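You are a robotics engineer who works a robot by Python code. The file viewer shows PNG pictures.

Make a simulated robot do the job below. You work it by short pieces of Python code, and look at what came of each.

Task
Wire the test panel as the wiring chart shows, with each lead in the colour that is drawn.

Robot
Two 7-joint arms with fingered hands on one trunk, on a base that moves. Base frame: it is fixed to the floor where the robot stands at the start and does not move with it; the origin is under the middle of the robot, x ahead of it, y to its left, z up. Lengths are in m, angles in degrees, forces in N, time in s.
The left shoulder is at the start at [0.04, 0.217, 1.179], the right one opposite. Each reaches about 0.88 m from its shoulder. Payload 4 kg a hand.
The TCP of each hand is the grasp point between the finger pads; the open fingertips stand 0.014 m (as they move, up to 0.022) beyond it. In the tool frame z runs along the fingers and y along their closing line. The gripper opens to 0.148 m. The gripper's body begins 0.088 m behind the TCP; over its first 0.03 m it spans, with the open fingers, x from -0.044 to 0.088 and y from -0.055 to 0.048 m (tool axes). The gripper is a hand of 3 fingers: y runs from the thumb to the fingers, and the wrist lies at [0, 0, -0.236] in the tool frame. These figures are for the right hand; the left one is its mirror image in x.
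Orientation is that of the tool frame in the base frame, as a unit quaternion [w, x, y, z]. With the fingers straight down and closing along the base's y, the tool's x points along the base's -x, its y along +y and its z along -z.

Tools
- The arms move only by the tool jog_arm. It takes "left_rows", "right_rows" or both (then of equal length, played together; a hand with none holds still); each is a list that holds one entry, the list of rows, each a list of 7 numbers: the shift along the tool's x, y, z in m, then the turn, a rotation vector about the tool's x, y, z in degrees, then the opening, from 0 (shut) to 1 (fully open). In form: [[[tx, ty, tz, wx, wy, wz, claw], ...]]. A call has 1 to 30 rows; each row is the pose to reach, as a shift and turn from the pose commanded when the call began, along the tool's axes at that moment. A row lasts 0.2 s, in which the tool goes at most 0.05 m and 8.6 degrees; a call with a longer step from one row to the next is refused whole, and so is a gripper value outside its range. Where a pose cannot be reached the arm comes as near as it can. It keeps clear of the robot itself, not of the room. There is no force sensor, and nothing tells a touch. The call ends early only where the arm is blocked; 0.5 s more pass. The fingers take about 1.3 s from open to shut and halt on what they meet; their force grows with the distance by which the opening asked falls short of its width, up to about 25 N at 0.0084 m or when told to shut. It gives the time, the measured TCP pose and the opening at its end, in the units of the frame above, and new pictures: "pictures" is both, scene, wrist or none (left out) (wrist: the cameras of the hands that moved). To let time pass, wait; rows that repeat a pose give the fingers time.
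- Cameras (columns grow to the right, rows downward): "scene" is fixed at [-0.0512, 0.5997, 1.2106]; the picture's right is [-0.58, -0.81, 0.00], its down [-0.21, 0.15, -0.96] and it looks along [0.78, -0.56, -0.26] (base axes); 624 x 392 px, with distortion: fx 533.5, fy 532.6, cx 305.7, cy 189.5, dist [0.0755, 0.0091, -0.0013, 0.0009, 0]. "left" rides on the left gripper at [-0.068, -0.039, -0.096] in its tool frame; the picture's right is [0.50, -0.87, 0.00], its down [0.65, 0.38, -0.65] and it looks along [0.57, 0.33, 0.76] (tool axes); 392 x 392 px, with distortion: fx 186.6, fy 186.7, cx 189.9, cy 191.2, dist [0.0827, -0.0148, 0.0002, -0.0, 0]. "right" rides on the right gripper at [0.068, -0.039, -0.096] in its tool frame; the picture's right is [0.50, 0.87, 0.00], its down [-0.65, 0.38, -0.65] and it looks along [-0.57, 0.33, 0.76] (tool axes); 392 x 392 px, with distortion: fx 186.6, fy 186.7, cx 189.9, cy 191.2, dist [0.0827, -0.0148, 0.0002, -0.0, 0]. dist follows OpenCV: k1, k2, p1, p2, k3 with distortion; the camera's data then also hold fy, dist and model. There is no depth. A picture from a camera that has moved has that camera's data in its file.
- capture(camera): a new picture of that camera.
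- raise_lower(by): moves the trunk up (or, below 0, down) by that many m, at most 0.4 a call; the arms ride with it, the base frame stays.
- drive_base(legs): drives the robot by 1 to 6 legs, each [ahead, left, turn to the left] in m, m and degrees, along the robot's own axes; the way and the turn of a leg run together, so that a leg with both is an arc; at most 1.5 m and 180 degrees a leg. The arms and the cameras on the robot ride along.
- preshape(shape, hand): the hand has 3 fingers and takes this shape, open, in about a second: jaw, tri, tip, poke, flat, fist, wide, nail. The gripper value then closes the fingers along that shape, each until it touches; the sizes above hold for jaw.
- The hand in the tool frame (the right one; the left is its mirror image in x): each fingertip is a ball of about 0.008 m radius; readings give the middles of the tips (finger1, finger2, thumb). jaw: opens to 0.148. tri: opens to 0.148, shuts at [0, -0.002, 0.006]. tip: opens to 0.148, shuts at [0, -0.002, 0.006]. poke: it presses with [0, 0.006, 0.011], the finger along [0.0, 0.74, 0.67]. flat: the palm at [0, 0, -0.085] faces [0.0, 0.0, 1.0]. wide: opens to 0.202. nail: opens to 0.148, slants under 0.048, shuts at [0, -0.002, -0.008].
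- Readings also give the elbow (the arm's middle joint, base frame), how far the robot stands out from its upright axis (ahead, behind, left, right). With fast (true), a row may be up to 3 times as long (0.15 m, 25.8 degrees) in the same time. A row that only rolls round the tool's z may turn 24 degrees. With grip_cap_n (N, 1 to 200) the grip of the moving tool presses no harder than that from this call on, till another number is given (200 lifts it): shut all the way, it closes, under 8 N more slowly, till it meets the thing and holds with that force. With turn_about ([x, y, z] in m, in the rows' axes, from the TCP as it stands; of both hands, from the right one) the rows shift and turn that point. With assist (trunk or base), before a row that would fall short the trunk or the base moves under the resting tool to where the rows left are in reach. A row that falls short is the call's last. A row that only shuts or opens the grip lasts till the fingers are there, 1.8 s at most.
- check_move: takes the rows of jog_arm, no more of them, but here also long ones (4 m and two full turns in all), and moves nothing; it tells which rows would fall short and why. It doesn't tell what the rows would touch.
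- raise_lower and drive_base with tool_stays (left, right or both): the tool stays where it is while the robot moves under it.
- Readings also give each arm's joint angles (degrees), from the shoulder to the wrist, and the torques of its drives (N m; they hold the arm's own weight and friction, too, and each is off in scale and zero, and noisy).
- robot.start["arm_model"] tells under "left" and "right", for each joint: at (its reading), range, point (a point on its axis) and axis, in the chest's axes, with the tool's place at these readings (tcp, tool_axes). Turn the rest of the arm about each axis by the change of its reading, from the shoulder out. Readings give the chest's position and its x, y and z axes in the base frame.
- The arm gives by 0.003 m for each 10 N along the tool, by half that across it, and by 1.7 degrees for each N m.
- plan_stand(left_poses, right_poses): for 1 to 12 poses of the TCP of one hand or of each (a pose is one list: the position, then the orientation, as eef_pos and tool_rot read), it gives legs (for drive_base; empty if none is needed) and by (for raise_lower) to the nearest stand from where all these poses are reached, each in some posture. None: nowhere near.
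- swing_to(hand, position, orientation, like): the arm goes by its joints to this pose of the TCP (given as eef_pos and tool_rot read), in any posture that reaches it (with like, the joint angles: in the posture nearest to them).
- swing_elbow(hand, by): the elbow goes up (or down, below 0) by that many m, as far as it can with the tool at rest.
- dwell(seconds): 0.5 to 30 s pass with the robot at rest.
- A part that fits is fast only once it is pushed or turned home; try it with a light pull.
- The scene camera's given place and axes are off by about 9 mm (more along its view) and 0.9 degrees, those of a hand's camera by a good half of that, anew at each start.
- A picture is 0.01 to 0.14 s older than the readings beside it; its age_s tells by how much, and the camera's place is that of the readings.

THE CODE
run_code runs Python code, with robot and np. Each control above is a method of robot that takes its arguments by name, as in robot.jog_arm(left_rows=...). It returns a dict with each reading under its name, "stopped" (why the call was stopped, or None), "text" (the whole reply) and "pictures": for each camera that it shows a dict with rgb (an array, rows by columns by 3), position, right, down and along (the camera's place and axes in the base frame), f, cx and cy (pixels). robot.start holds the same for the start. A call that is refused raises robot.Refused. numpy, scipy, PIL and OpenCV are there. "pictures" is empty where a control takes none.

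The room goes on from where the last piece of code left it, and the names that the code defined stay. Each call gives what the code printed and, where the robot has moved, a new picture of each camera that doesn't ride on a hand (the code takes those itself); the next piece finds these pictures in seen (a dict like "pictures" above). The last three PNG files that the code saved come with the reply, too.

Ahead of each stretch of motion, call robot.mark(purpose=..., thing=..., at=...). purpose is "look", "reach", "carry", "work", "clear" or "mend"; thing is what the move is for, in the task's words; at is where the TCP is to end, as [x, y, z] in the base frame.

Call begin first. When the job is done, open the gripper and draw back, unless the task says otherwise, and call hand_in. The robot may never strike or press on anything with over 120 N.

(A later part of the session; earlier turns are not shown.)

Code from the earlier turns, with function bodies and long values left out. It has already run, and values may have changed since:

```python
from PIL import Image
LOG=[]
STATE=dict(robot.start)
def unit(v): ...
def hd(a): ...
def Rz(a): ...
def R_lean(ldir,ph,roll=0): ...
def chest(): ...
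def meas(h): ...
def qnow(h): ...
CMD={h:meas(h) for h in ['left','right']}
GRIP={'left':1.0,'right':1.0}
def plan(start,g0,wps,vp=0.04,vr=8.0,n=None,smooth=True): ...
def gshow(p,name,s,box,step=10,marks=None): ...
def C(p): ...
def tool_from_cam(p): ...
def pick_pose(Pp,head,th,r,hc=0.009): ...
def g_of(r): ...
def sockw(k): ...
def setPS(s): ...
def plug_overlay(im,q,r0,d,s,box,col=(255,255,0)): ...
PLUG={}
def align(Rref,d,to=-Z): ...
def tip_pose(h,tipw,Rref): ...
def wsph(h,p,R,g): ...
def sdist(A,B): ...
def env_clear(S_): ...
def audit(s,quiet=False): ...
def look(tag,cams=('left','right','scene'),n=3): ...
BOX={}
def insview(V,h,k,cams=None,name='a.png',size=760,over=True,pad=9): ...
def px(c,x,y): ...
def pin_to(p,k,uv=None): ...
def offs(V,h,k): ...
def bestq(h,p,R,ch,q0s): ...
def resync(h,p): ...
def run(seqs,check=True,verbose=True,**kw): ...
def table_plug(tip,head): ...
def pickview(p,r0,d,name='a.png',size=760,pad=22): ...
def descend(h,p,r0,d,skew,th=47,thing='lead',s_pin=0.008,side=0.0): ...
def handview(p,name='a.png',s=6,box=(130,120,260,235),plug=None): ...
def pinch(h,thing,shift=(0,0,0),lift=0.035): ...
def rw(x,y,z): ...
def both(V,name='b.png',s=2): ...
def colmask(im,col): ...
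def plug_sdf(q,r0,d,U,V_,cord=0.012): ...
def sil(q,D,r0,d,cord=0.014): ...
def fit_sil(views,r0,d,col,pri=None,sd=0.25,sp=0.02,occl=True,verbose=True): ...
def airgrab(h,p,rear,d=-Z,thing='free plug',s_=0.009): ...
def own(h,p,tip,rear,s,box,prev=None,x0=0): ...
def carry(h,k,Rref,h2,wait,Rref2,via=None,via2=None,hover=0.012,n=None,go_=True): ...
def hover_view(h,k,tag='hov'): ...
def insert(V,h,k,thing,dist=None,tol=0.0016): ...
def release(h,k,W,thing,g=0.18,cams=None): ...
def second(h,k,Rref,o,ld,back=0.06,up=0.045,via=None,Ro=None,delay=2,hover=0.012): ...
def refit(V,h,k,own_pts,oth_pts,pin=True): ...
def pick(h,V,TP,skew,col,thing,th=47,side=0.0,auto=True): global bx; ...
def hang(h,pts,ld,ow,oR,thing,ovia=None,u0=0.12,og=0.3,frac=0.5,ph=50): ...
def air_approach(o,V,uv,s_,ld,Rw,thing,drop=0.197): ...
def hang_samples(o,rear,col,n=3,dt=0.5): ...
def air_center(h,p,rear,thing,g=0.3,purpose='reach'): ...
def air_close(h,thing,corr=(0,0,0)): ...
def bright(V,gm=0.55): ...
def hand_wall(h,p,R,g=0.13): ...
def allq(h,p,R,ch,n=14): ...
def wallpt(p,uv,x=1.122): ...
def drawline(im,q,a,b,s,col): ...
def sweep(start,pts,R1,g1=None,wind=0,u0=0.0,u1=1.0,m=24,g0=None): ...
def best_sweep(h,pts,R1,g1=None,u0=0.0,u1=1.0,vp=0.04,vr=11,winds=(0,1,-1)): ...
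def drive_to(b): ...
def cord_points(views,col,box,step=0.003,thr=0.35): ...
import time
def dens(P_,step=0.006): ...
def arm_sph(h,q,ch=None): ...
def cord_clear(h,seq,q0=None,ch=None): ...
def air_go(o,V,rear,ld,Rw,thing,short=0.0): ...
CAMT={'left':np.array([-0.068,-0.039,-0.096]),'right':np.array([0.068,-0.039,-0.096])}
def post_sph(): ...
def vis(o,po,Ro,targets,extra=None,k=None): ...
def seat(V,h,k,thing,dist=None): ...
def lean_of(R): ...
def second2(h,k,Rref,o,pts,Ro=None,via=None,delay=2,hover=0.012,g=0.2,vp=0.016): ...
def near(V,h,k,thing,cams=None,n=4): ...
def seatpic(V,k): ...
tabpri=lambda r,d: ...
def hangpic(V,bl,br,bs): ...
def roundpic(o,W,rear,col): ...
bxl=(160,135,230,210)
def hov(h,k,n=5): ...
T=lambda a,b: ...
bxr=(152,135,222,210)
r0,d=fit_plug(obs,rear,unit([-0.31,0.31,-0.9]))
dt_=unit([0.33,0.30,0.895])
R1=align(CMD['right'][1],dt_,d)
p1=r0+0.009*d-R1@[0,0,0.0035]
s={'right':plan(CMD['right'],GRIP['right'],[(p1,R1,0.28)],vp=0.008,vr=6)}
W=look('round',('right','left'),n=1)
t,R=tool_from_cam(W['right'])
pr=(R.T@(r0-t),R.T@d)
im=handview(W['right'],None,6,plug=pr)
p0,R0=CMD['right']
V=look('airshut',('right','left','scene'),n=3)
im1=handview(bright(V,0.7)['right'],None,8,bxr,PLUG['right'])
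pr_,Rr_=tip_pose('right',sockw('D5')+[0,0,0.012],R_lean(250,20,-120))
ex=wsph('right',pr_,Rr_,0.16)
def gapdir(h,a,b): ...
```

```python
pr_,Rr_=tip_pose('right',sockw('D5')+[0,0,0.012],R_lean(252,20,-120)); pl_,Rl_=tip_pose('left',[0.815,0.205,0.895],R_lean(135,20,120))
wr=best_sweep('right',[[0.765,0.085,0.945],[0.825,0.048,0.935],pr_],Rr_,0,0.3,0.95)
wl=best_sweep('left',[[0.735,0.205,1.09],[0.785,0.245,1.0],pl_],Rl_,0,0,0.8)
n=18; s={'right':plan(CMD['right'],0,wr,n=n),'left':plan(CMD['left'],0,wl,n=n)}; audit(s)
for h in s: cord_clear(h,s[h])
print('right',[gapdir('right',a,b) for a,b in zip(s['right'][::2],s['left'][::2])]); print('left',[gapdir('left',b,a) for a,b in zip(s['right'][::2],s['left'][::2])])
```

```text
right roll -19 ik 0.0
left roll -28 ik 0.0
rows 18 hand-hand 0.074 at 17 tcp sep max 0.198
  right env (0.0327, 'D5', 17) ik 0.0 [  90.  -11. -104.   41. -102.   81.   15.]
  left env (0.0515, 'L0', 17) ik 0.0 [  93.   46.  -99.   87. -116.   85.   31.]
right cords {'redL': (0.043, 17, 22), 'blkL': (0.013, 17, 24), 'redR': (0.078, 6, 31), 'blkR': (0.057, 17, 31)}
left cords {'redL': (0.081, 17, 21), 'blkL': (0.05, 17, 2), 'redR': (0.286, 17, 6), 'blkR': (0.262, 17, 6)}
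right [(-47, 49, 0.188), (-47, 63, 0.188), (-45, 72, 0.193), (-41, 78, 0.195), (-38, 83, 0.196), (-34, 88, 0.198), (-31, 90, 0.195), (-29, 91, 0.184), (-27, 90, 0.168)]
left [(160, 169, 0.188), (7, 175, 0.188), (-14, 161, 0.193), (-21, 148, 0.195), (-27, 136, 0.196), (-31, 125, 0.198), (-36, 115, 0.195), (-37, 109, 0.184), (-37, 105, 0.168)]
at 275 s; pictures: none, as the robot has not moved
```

```python
wl=best_sweep('left',[[0.77,0.19,1.10],[0.82,0.24,1.005],pl_],Rl_,0,0,0.8)
s={'right':[(CMD['right'][0],CMD['right'][1],0)]*2+plan(CMD['right'],0,wr,n=n-2),'left':plan(CMD['left'],0,wl,n=n)}; audit(s)
for h in s: cord_clear(h,s[h])
print('right',[gapdir('right',a,b) for a,b in zip(s['right'][::2],s['left'][::2])]); print('left',[gapdir('left',b,a) for a,b in zip(s['right'][::2],s['left'][::2])])
robot.mark(purpose='carry',thing='yellow lead',at=list(pr_))
run(s); V=hov('right','D5')
```

```text
left roll -28 ik 0.0
rows 18 hand-hand 0.074 at 1 tcp sep max 0.19
  right env (0.0327, 'D5', 17) ik 0.0 [  90.  -11. -104.   41. -102.   81.   15.]
  left env (0.0515, 'L0', 17) ik 0.0 [  93.   46. -100.   87. -115.   85.   31.]
right cords {'redL': (0.043, 17, 22), 'blkL': (0.013, 17, 24), 'redR': (0.078, 7, 31), 'blkR': (0.057, 17, 31)}
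left cords {'redL': (0.081, 17, 21), 'blkL': (0.05, 17, 2), 'redR': (0.286, 17, 6), 'blkR': (0.262, 17, 6)}
right [(-45, 47, 0.186), (-36, 56, 0.176), (-34, 68, 0.181), (-30, 75, 0.184), (-27, 81, 0.185), (-24, 87, 0.189), (-23, 90, 0.189), (-24, 91, 0.181), (-26, 90, 0.168)]
left [(170, 167, 0.186), (-123, 172, 0.176), (-60, 164, 0.181), (-48, 152, 0.184), (-46, 139, 0.185), (-46, 126, 0.189), (-46, 116, 0.189), (-43, 109, 0.181), (-38, 105, 0.168)]
right t 279.2 pos [0.8409 0.0441 0.905 ] err mm [0.6 0.5 0.1] deg [-0.2  0.4  0.1] gap 0.0191 
   q [91.5, -10.7, -105.2, 42.8, -100.1, 81.7, 15.9] tips [[0.0077, 0.0041, 0.0023], [-0.0088, 0.006, 0.0018], [-0.0002, -0.0138, 0.0041]]
left t 279.2 pos [0.8148 0.2027 0.9289] err mm [ 2.9 -2.7  1.2] deg [-0.  -0.5 -0.2] gap 0.017 
   q [100.8, 45.3, -110.5, 88.7, -107.7, 77.5, 34.6] tips [[-0.0068, 0.0045, 0.0023], [0.0063, 0.0061, 0.0012], [0.0001, -0.0137, 0.0043]]
lock 206 right lines 179 socks ['Lsig'] med 0.11 dp [-1.   0.6 -0.4] [-0.01  0.02 -0.09]
   cam pose - CMD [ 1.   0.4 -0.6]
lock 207 left lines 107 socks ['D3', 'D5'] med 0.09 dp [0.8 0.5 0. ] [ 0.01 -0.02 -0.01]
   cam pose - CMD [ 2.  -0.3  1.4]
tip ball - hole (mm) [ 0.7   0.29 11.35] tilt [-0.5 -0.3]
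{'right': (10, (157, 141, 221, 205), 0), 'left': (13, (210, 207, 262, 259), 700)}
{'right': (10, (157, 141, 221, 205), 0), 'left': (13, (210, 207, 262, 259), 700)}
at 279 s; pictures: scene, b.png, a.png, c.png
```

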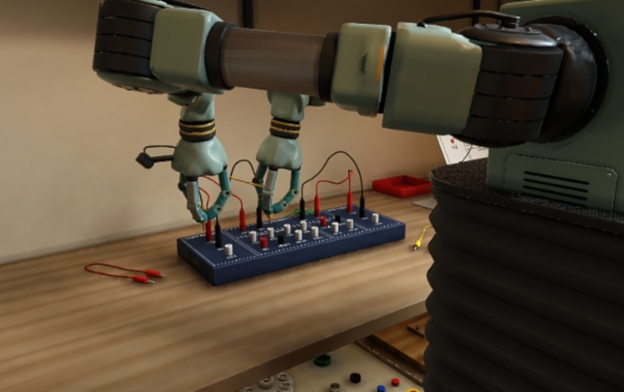

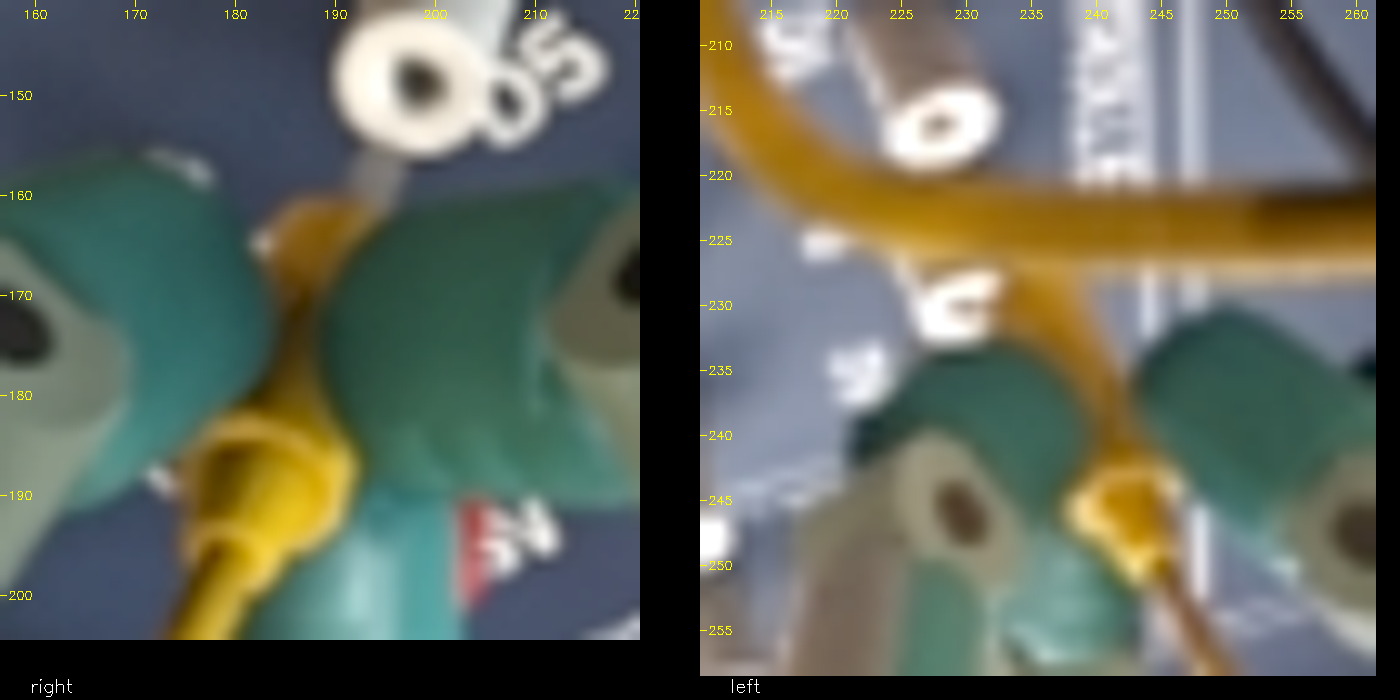

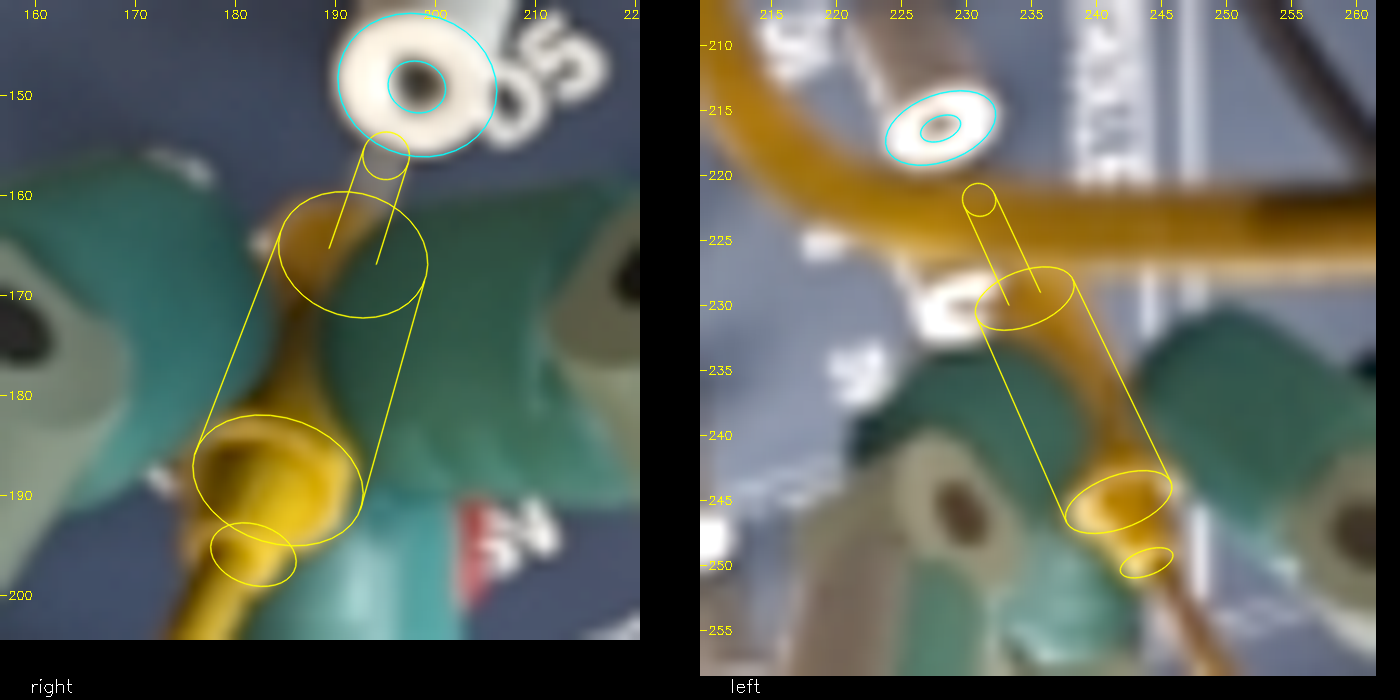

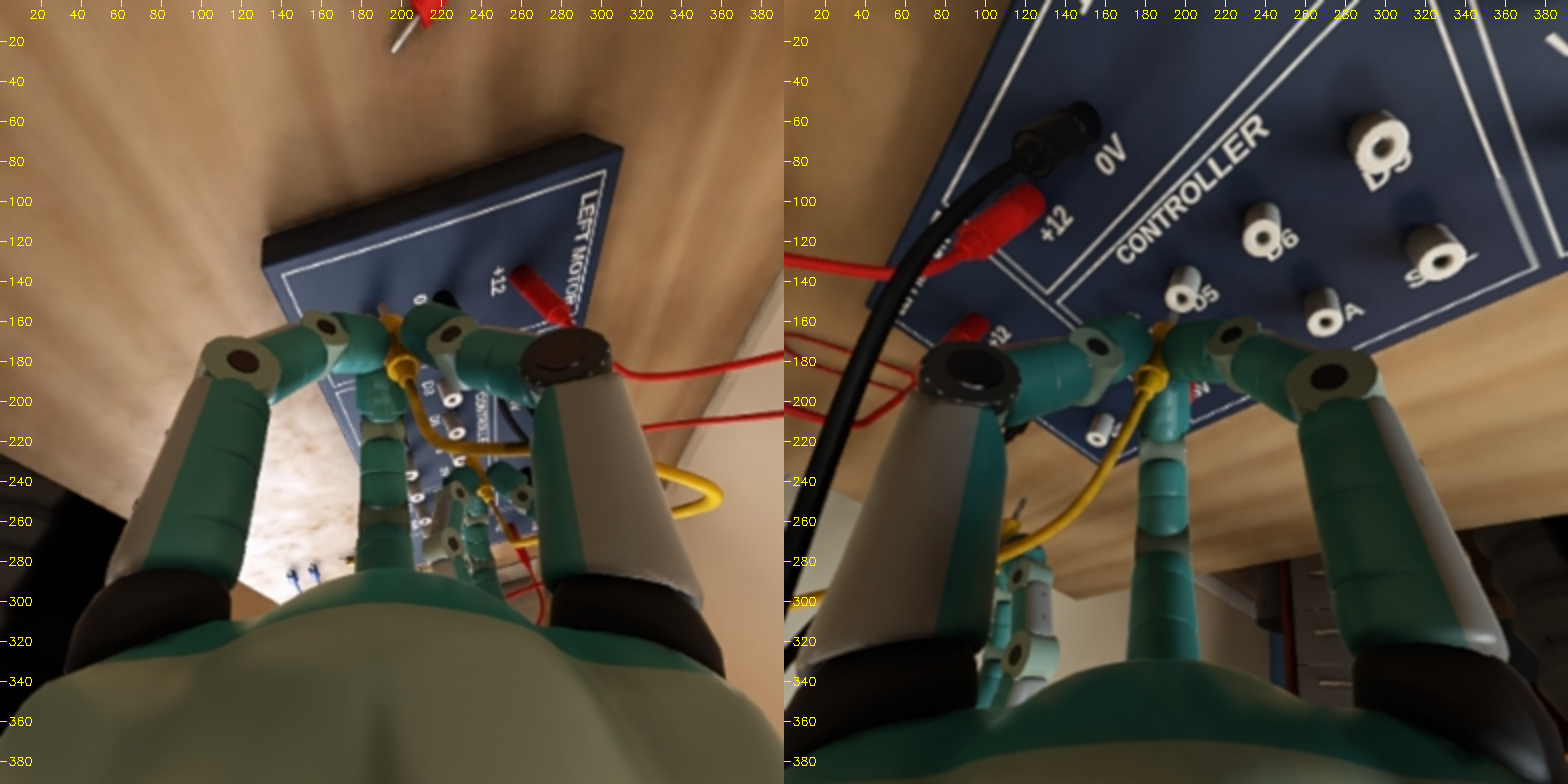

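```python
refit(V,'right','D5',{'tip':(385,162),'rear':(270,483),'relief':(234,556)},{'rear':(1120,498),'relief':(1145,560),'axis':(1036,312)})
V=near(V,'right','D5','yellow plug')
```

```text
rear [-2.3 -3.5 -4.1] d [0.143 0.171 0.975] phi 12.9 tipball [ 3.4  3.3 35.1] sd 0.53 res [-0.1 -0.1 -0.8  0.2  0.8 -0.   0.1 -0.   0.5 -0.3  0.9 -0.3  0.2  0.1  0.3 -0.1 -0.3 -0.3  0.1]
tip ball - hole (mm) [ 0.31  0.73 11.43] tilt [-1.5 -0.7]
lock 208 right lines 186 socks ['Lsig'] med 0.12 dp [-0.6  0.7 -1. ] [-0.   -0.02 -0.07]
   cam pose - CMD [ 1.   0.9 -0.9]
lock 209 left lines 103 socks ['D3', 'SCL'] med 0.12 dp [0.1 0.1 1.3] [-0.02  0.01  0.04]
   cam pose - CMD [1.9 0.4 1. ]
tip ball - hole (mm) [0.02 0.33 3.25] tilt [ 0.1 -0.2]
   tq [26.1, -1.58, 4.68, -1.46, -0.13, -0.36, 0.1]
{'right': (11, (158, 145, 218, 205), 0), 'left': (15, (211, 207, 257, 253), 700)}
at 280 s; pictures: scene, a.png
```

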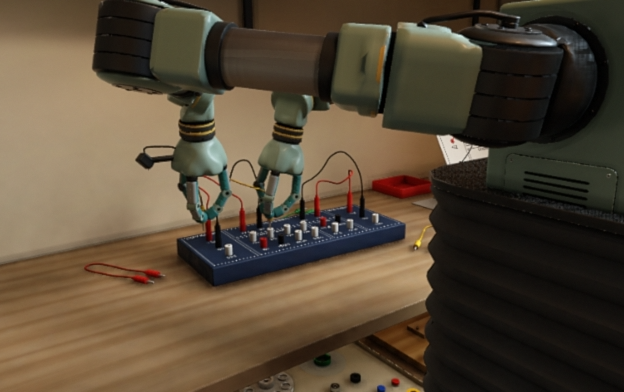

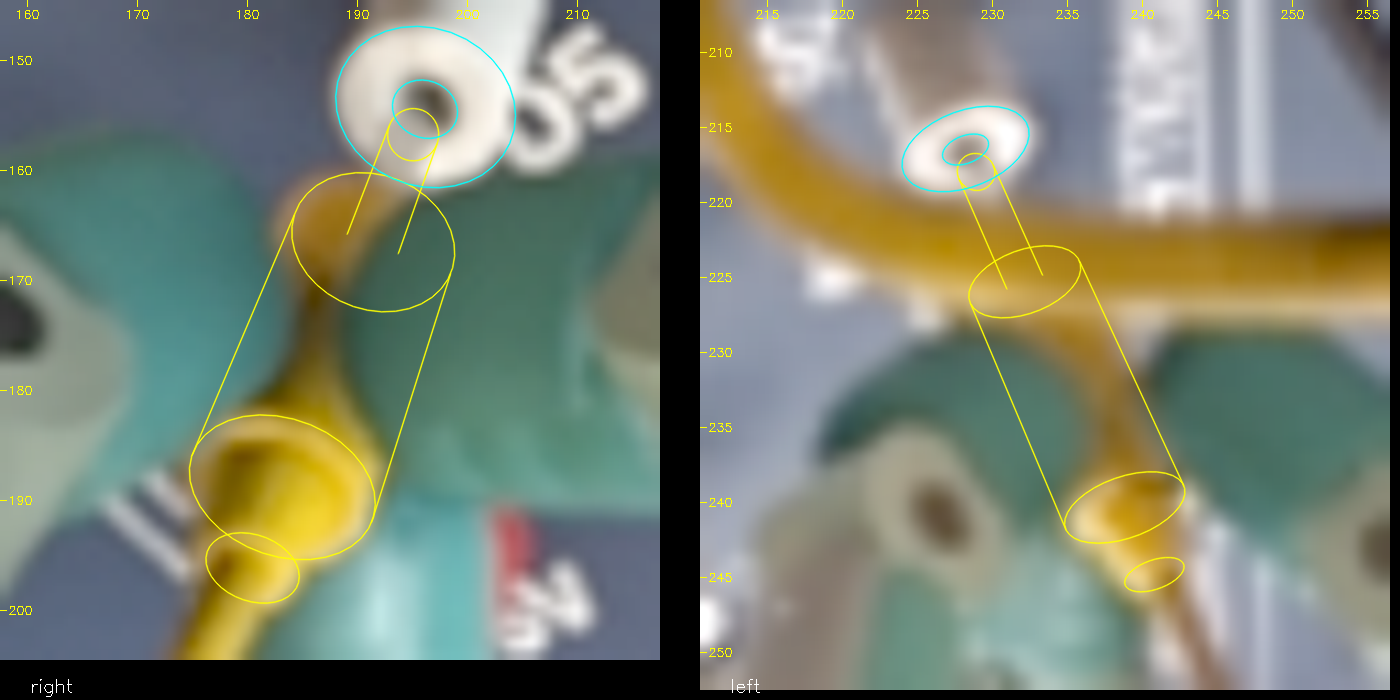

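```python
insview(V,'right','D5',['right','left'],size=700,over=False)
```

```text
{'right': (11, (158, 145, 218, 205), 0), 'left': (15, (211, 207, 257, 253), 700)}
at 280 s; pictures: a.png
```

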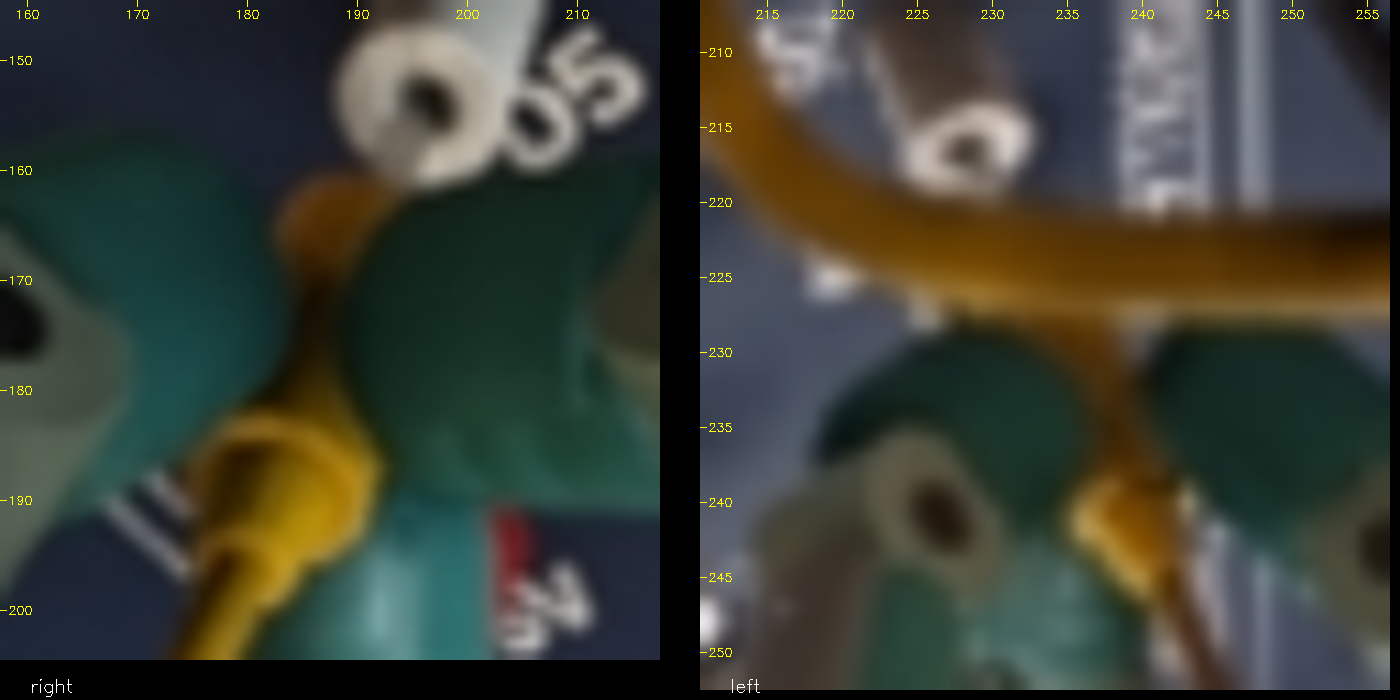

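```python
pin_to(V['right'],'D5',np.array(px('right',427,105)))
refit(V,'right','D5',{'tip':(403,140),'rear':(285,487),'relief':(248,565)},{'tip':(983,177),'rear':(1127,508)})
W,ok=seat(V,'right','D5','yellow plug'); print(ok, (tool_from_cam(W['right'])[0]-CMD['right'][0])*1000)
```

```text
right socket residual [-0.  0.]
rear [-1.9 -3.9 -4.8] d [0.121 0.167 0.978] phi 11.9 tipball [ 3.   2.8 34.5] sd 0.42 res [ 0.2 -0.2 -0.9  0.3  0.5  0.4 -0.6 -0.8  0.4  0.6 -0.7 -0.4 -0.4 -0.1  0.1  0.2 -0.2 -0.4]
tip ball - hole (mm) [0.31 1.06 4.12] tilt [0.1 1.1]
lock 210 right lines 178 socks ['Lsig'] med 0.11 dp [-1.   1.4  0.3] [-0.01  0.05 -0.05]
   cam pose - CMD [ 1.5  0.9 -0.1]
tip ball - hole (mm) [ 0.65 -0.27 -3.39] tilt [0.2 1.2]
   tips [[0.007, 0.0033, 0.0016], [-0.0088, 0.006, 0.0018], [0.0002, -0.0127, 0.0039]] tq [23.65, -1.38, 3.9, -1.17, -0.08, -0.08, 0.12]
lock 211 right lines 168 socks ['Lsig'] med 0.11 dp [-0.9  1.4 -0.6] [-0.02 -0.   -0.02]
   cam pose - CMD [1.1 0.9 9. ]
lock 212 left lines 105 socks ['D3'] med 0.11 dp [1.9 0.4 0.3] [-0.   -0.03 -0.02]
   cam pose - CMD [ 0.6 -0.1  1.5]
tip ball - hole (mm) [  0.4   -0.11 -15.77] tilt [0.6 1.4]
   tips [[0.0072, 0.0028, 0.0014], [-0.0088, 0.0043, 0.0011], [-0.0001, -0.0138, 0.0031]] tq [12.72, -1.08, -0.3, -0.5, -0.33, 0.64, 0.04]
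{'right': (10, (159, 149, 215, 205), 0), 'left': (14, (210, 200, 252, 242), 600)}
True [1.052  0.8953 8.9962]
at 284 s; pictures: scene, a.png
```

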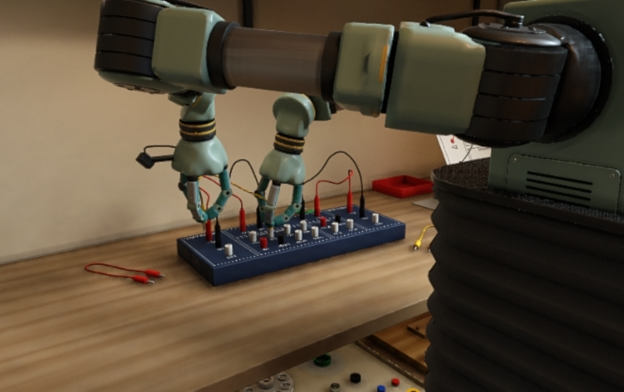

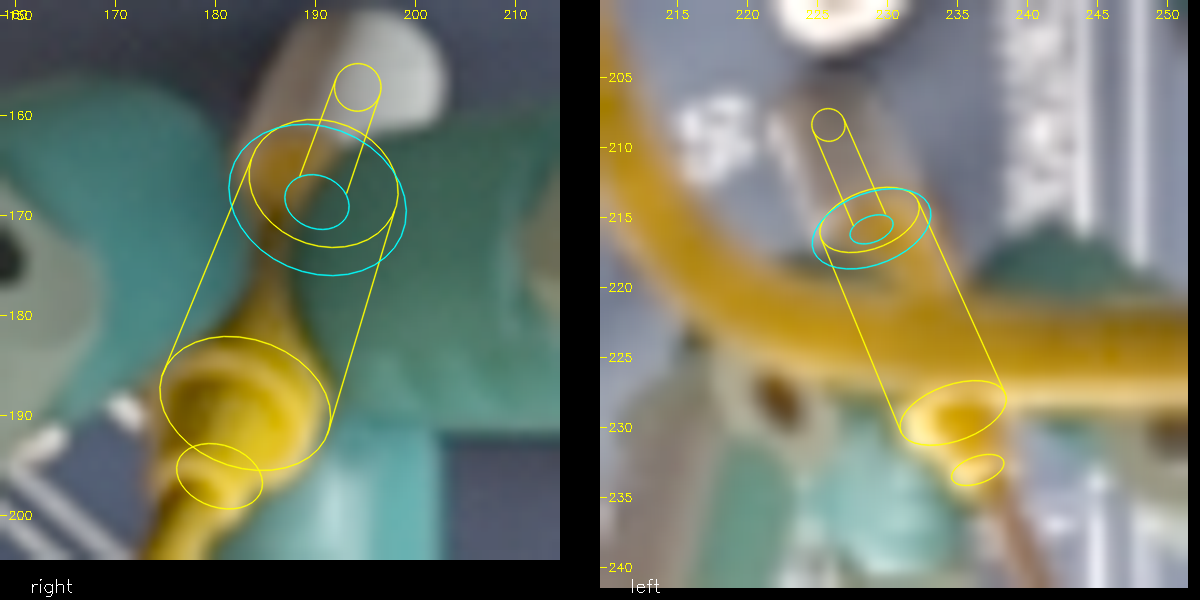

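```python
V=release('right','D5',W,'yellow plug',0.16,('right','left'))
resync('left',V['left']); seatpic(V,'D5')
def second3(h,k,Rref,o,pts,Ro=None,via=None,delay=2,hover=0.012,g=0.18,vp=0.016,lift=0.04):
    p0,R0=CMD[o]; pr_,Rr_=tip_pose(h,sockw(k)+[0,0,hover],Rref)
    wl=[(p0+0.004*hd(lean_of(R0))+[0,0,lift],None,GRIP[o])]+[(x,(R0 if Ro is None else Ro) if i==len(pts)-1 else None,g) for i,x in enumerate(pts)]
    wr=best_sweep(h,(via or [])+[pr_+[-0.002,0,0.014],pr_],Rr_,0,0,0.8)
    s={o:plan(CMD[o],GRIP[o],wl,vp=vp),h:[(CMD[h][0],CMD[h][1],0)]*delay+plan(CMD[h],0,wr,vp=0.012)}; audit(s)
    for x in s: cord_clear(x,s[x])
    print('view',vis(o,*s[o][-1][:2],[sockw(k),sockw(k)+[0,0,0.014]],wsph(h,pr_,Rr_,0),k)); return s
for pt in ([0.785,0.005,0.945],[0.77,0.02,0.945],[0.80,-0.01,0.95]):
    s=second3('left','Lsig',R_lean(135,20,120),'right',[pt])
pl_,Rl_=s['left'][-1][:2]; print(env_clear(wsph('left',pl_-[0,0,0.028],Rl_,0.16)))
```

```text
lock 213 right lines 170 socks ['Lsig'] med 0.12 dp [ 0.5  0.6 -0.5] [-0.02 -0.02 -0.04]
   cam pose - CMD [ 1.2  0.4 -0.4]
lock 214 left lines 107 socks ['D3'] med 0.15 dp [0.7 1.  2.2] [-0.01 -0.04 -0.05]
   cam pose - CMD [1.9 0.1 1.1]
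left roll 0 ik 0.0
rows 9 hand-hand 0.059 at 5 tcp sep max 0.173
  right env (0.0013, 'D5', 1) ik 0.0 [  98.    3. -103.   75. -106.   80.   35.]
  left env (0.0235, 'L0', 8) ik 0.0 [  93.   42. -102.   91. -116.   81.   41.]
right cords {'redL': (0.033, 0, 23), 'blkL': (0.013, 2, 24), 'redR': (0.083, 0, 31), 'blkR': (0.046, 0, 31)}
left cords {'redL': (0.061, 8, 23), 'blkL': (0.019, 8, 22), 'redR': (0.243, 7, 6), 'blkR': (0.224, 8, 6)}
view [(-0.006, 20, 0.29), (-0.009, 21, 0.28)]
left roll 0 ik 0.0
rows 9 hand-hand 0.054 at 5 tcp sep max 0.173
  right env (0.0014, 'D5', 0) ik 0.0 [  98.    2. -103.   77. -107.   79.   39.]
  left env (0.0235, 'L0', 8) ik 0.0 [  93.   42. -102.   91. -116.   81.   41.]
right cords {'redL': (0.033, 0, 23), 'blkL': (0.013, 1, 24), 'redR': (0.083, 0, 31), 'blkR': (0.046, 0, 31)}
left cords {'redL': (0.061, 8, 23), 'blkL': (0.019, 8, 22), 'redR': (0.243, 7, 6), 'blkR': (0.224, 8, 6)}
view [(-0.002, 21, 0.28), (-0.004, 23, 0.27)]
left roll 0 ik 0.0
rows 9 hand-hand 0.065 at 4 tcp sep max 0.178
  right env (0.0014, 'D5', 0) ik 0.0 [  98.    5. -103.   73. -105.   80.   31.]
  left env (0.0235, 'L0', 8) ik 0.0 [  93.   42. -102.   91. -116.   81.   41.]
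right cords {'redL': (0.033, 0, 23), 'blkL': (0.013, 2, 24), 'redR': (0.072, 8, 6), 'blkR': (0.046, 0, 31)}
left cords {'redL': (0.061, 8, 23), 'blkL': (0.019, 8, 22), 'redR': (0.243, 7, 6), 'blkR': (0.224, 8, 6)}
view [(-0.007, 18, 0.31), (-0.007, 20, 0.3)]
{'tab': 0.0572, 'wall': 0.2602, 'L0': 0.0066}
at 285 s; pictures: scene, seat.png
```

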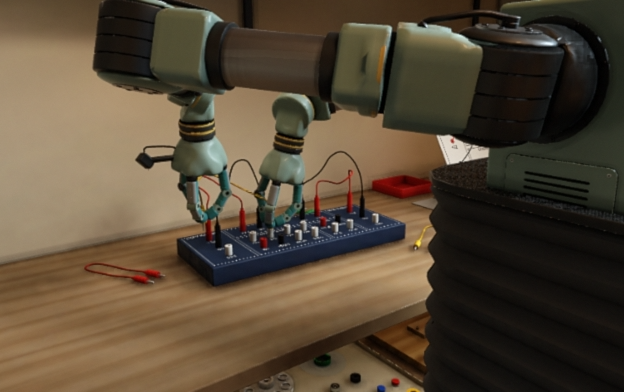

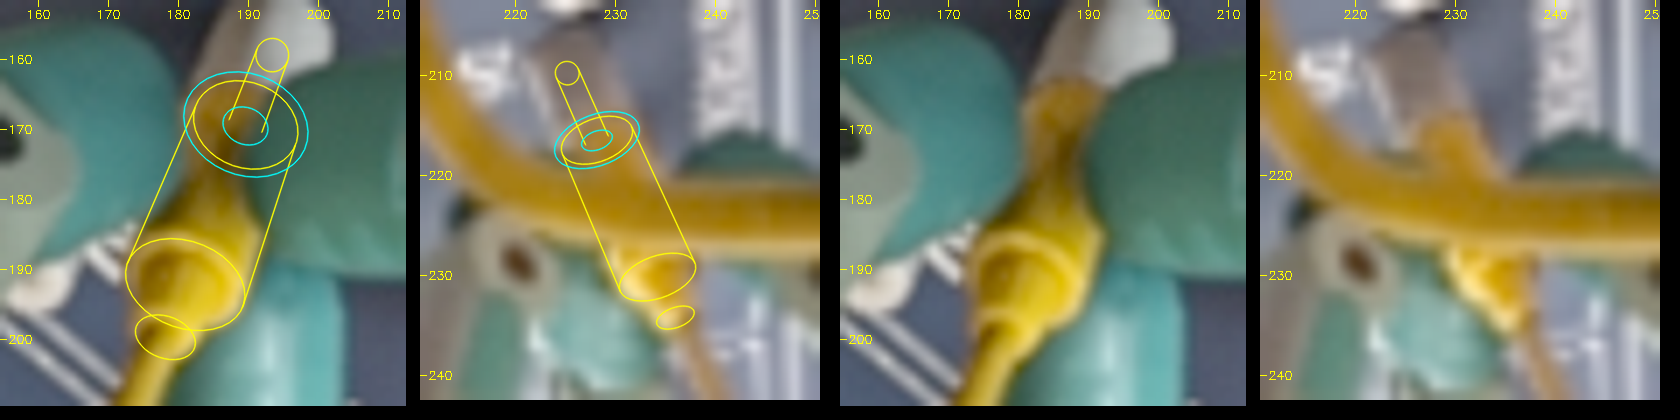

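```python
print(STATE['right_fingertips'],STATE['right_finger_gap'],GRIP,STATE['t'],V['right'].get('age_s'))
V=look('rel',('right','left'),n=2); seatpic(V,'D5'); both(V)
```

```text
[[0.0077, 0.0033, 0.0015], [-0.0115, 0.0064, 0.0018], [0.0003, -0.016, 0.0037]] 0.0224 {'left': 0.0, 'right': 0.16} 285.3 0.052
lock 215 right lines 169 socks ['Lsig'] med 0.12 dp [ 0.5  0.6 -0.5] [-0.02 -0.02 -0.04]
   cam pose - CMD [-0.  0. -0.]
lock 216 left lines 107 socks ['D3'] med 0.15 dp [0.7 1.1 2.2] [-0.01 -0.04 -0.05]
   cam pose - CMD [ 0.  0. -0.]
at 285 s; pictures: seat.png, b.png
```

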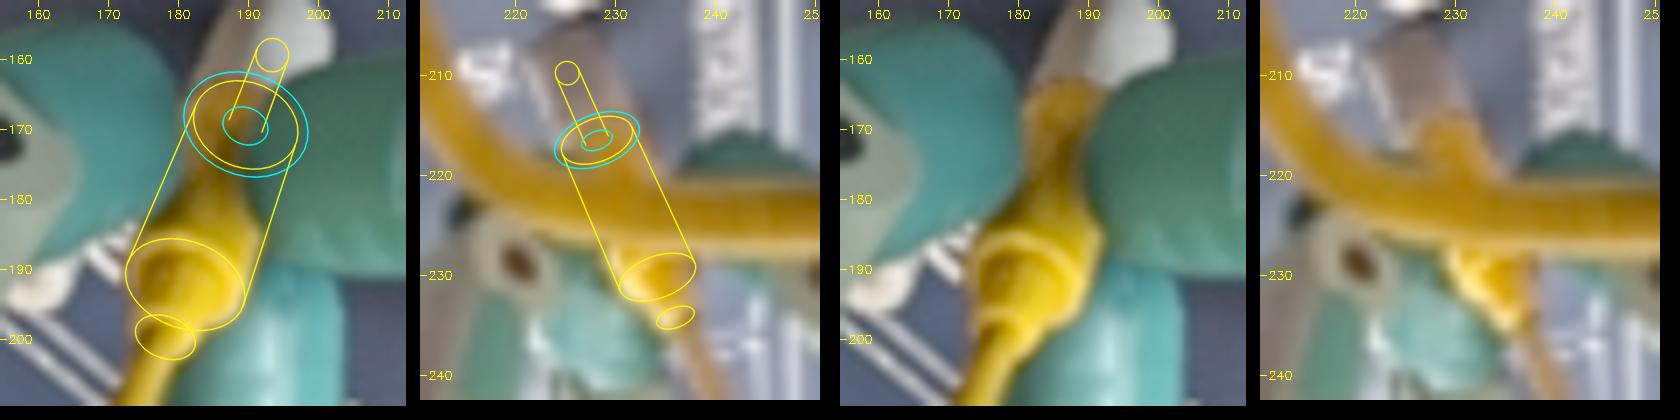

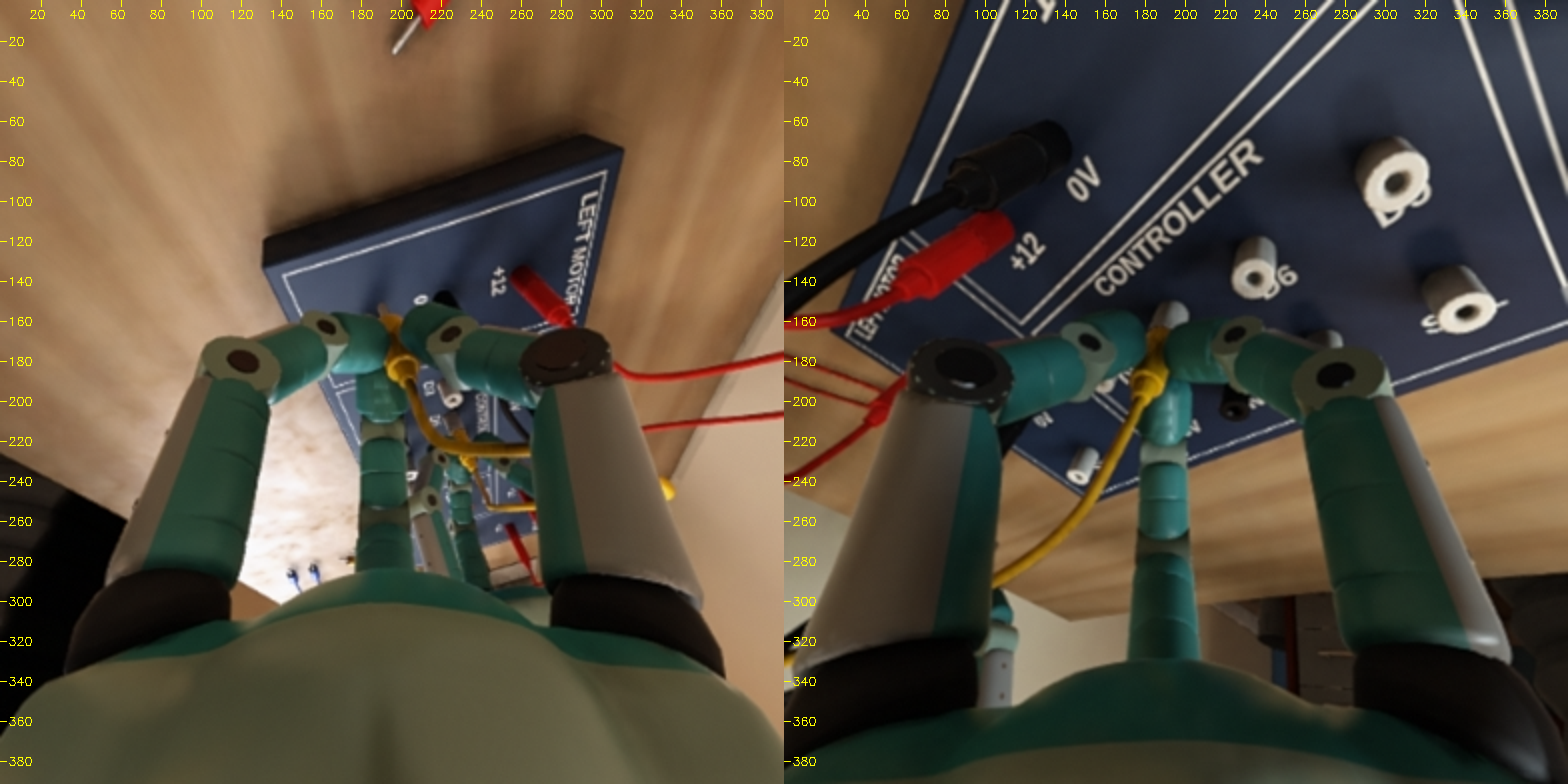

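```python
p0,R0=CMD['right']; run({'right':[(p0,R0,0.24)]},verbose=False); print(STATE['right_fingertips'],STATE['right_finger_gap'])
V=look('rel',('right','left'),n=2); seatpic(V,'D5'); resync('right',V['right'])
for pt in ([0.76,0.03,0.945],[0.745,0.02,0.945],[0.75,0.0,0.94],[0.83,-0.0,0.96]):
    p_,R_=np.array(pt),CMD['right'][1]
    for dy in (0,-20,-35):
        print(pt,dy,vis('right',p_,Rz(dy)@R_,[sockw('Lsig'),sockw('Lsig')+[0,0,0.014]],wsph('left',pl_,Rl_,0),'Lsig'))
```

```text
[[0.0218, 0.0123, 0.0062], [-0.0226, 0.0127, 0.0048], [-0.0004, -0.0261, 0.0056]] 0.0371
lock 217 right lines 163 socks ['Lsig', 'GND'] med 0.11 dp [-0.7  1.3  1. ] [-0.03  0.04 -0.01]
   cam pose - CMD [-0.2  0.3 -1.1]
lock 218 left lines 114 socks ['D3'] med 0.14 dp [0.7 1.1 2.2] [-0.01 -0.05 -0.05]
   cam pose - CMD [-0.  0.  0.]
[0.76, 0.03, 0.945] 0 [(0.002, 23, 0.27), (-0.0, 24, 0.26)]
[0.76, 0.03, 0.945] -20 [(-0.006, 15, 0.28), (-0.006, 16, 0.27)]
[0.76, 0.03, 0.945] -35 [(0.005, 9, 0.28), (0.006, 11, 0.28)]
[0.745, 0.02, 0.945] 0 [(0.004, 26, 0.28), (0.003, 27, 0.27)]
[0.745, 0.02, 0.945] -20 [(-0.009, 18, 0.29), (-0.007, 19, 0.28)]
[0.745, 0.02, 0.945] -35 [(0.003, 12, 0.3), (0.004, 14, 0.29)]
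[0.75, 0.0, 0.94] 0 [(0.0, 27, 0.29), (-0.001, 28, 0.28)]
[0.75, 0.0, 0.94] -20 [(-0.004, 18, 0.3), (-0.004, 20, 0.29)]
[0.75, 0.0, 0.94] -35 [(0.008, 13, 0.31), (0.008, 15, 0.3)]
[0.83, -0.0, 0.96] 0 [(-0.001, 13, 0.31), (0.0, 14, 0.3)]
[0.83, -0.0, 0.96] -20 [(-0.003, 8, 0.31), (-0.001, 10, 0.31)]
[0.83, -0.0, 0.96] -35 [(0.001, 10, 0.31), (-0.001, 12, 0.3)]
at 286 s; pictures: scene, seat.png
```

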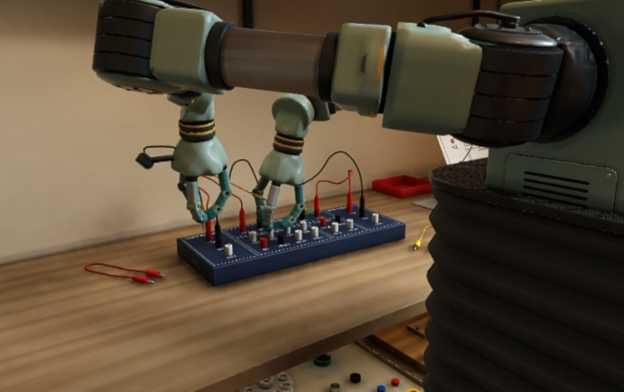

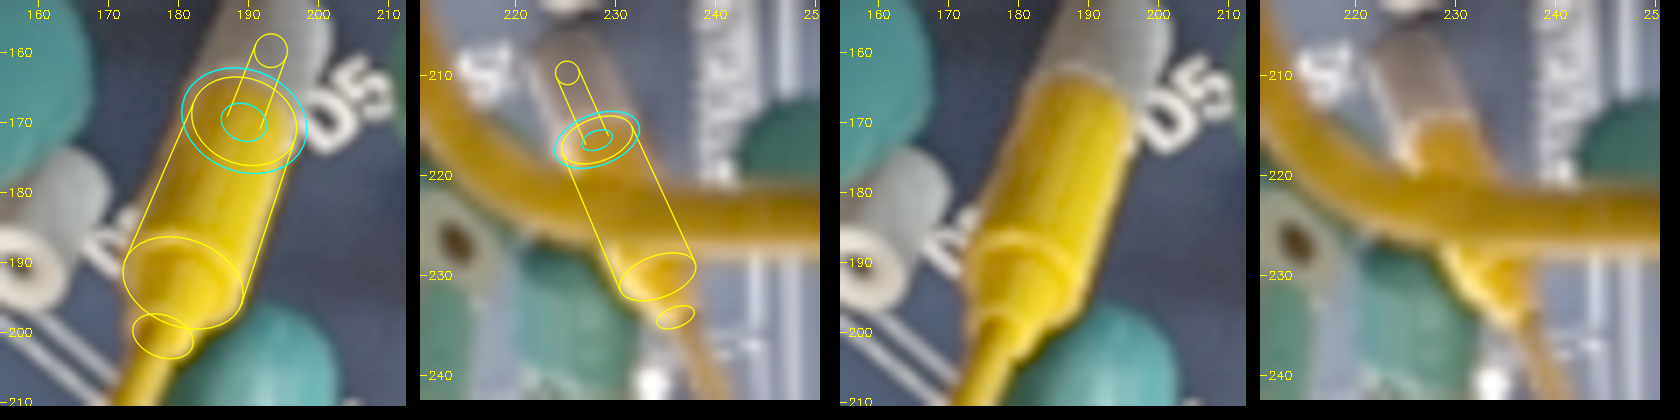

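```python
q4=C(LOG[4]); TP=table_plug((0.652,-0.224),123); TP=fit_sil([q4],*TP,'yellow',pri=tabpri,sp=0.003,sd=0.03); hd0=np.degrees(np.arctan2(TP[1][1],TP[1][0])); print(TP[0]+0.042*TP[1],hd0)
sk=-10; pg,Rg=pick_pose(TP[0]+0.008*TP[1],hd0+sk,47,0.0178,0.009); ph=pg-0.03*TP[1]+[-0.005,0,0.048]
print(env_clear(wsph('right',pg,Rg,0.13)),allq('right',pg,Rg,chest(),5))
p0,R0=CMD['right']; p1=p0+0.012*hd(250)+[0,0,0.04]
w=sweep((p1,R0),[[0.79,-0.03,0.965],[0.70,-0.17,0.95],ph],Rg,g_of(0.0178)+0.02,0,0.1,0.9,g0=0.24)
a=plan(CMD['right'],GRIP['right'],[(p1,R0,0.24)]+w,vp=0.028)
pl_,Rl_=tip_pose('left',sockw('Lsig')+[0,0,0.012],R_lean(135,20,120))
b=[(CMD['left'][0],CMD['left'][1],0)]*4+plan(CMD['left'],0,[(pl_+[-0.002,0.004,0.014],Rl_,0),(pl_,Rl_,0)],vp=0.01)
s={'right':a,'left':b}; audit(s)
for h in s: cord_clear(h,s[h])
```

```text
sil fit rear [ 0.6764 -0.2594  0.8054] d [-0.554  0.832 -0.   ]
[ 0.6531 -0.2245  0.8054] 123.64419975198807
{'tab': 0.0013, 'wall': 0.3245, 'panel': 0.0194} [array([  58.,   47.,  -74.,   82.,  -89.,   90., -117.])]
rows 19 hand-hand 0.081 at 0 tcp sep max 0.455
  right env (0.0061, 'D5', 0) ik 0.0 [  70.   50.  -84.   82.  -80.   90. -120.]
  left env (0.0235, 'L0', 11) ik 0.0 [  92.   42. -101.   91. -117.   82.   40.]
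right cords {'redL': (0.033, 0, 22), 'blkL': (0.013, 0, 24), 'redR': (0.028, 7, 6), 'blkR': (0.041, 7, 31)}
left cords {'redL': (0.061, 11, 23), 'blkL': (0.019, 11, 22), 'redR': (0.243, 11, 6), 'blkR': (0.224, 11, 6)}
at 286 s; pictures: none, as the robot has not moved
```

```python
robot.mark(purpose='carry',thing='yellow plug',at=list(pl_))
run(s); V=look('hov',('left','scene','right'),n=6); offs(V,'left','Lsig'); BOX.clear()
insview(V,'left','Lsig',['left','scene'],'b.png',size=700,over=False); insview(V,'left','Lsig',['left','scene'],size=700); both(V,'c.png')
```

```text
right t 291.0 pos [ 0.6839 -0.2766  0.8688] err mm [ 1.  -0.5  1.1] deg [-0.2 -0.  -0.2] gap 0.0229 
   q [74.6, 50.7, -92.0, 82.9, -74.4, 86.2, -119.7] tips [[0.0161, 0.0092, 0.0063], [-0.0155, 0.0102, 0.0064], [-0.0004, -0.0196, 0.0055]]
left t 291.0 pos [0.8025 0.1587 0.9024] err mm [-0.5 -2.4  0.3] deg [ 0.1  0.1 -0.3] gap 0.017 
   q [97.6, 41.8, -110.1, 92.2, -111.2, 75.5, 43.5] tips [[-0.0068, 0.0045, 0.0023], [0.0063, 0.0061, 0.0012], [0.0001, -0.0137, 0.0043]]
lock 219 left lines 159 socks ['Lsig', 'Rsig', 'D9', 'SCL', 'gSDA'] med 0.18 dp [0.4 0.7 1.6] [ 0.02  0.04 -0.  ]
   cam pose - CMD [-0.7 -0.5 -0.5]
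lock 221 right lines 18 socks [] med 0.02 dp [ 0.3 -0.6 -0.3] [-0.02 -0.01 -0.  ]
   cam pose - CMD [ 0.7 -1.3 -0.1]
tip ball - hole (mm) [-0.7  -0.38 11.5 ] tilt [-0.1  0.3]
{'left': (10, (164, 137, 228, 201), 0), 'scene': (14, (203, 205, 251, 253), 700)}
{'left': (10, (164, 137, 228, 201), 0), 'scene': (14, (203, 205, 251, 253), 700)}
at 291 s; pictures: scene, b.png, a.png, c.png
```

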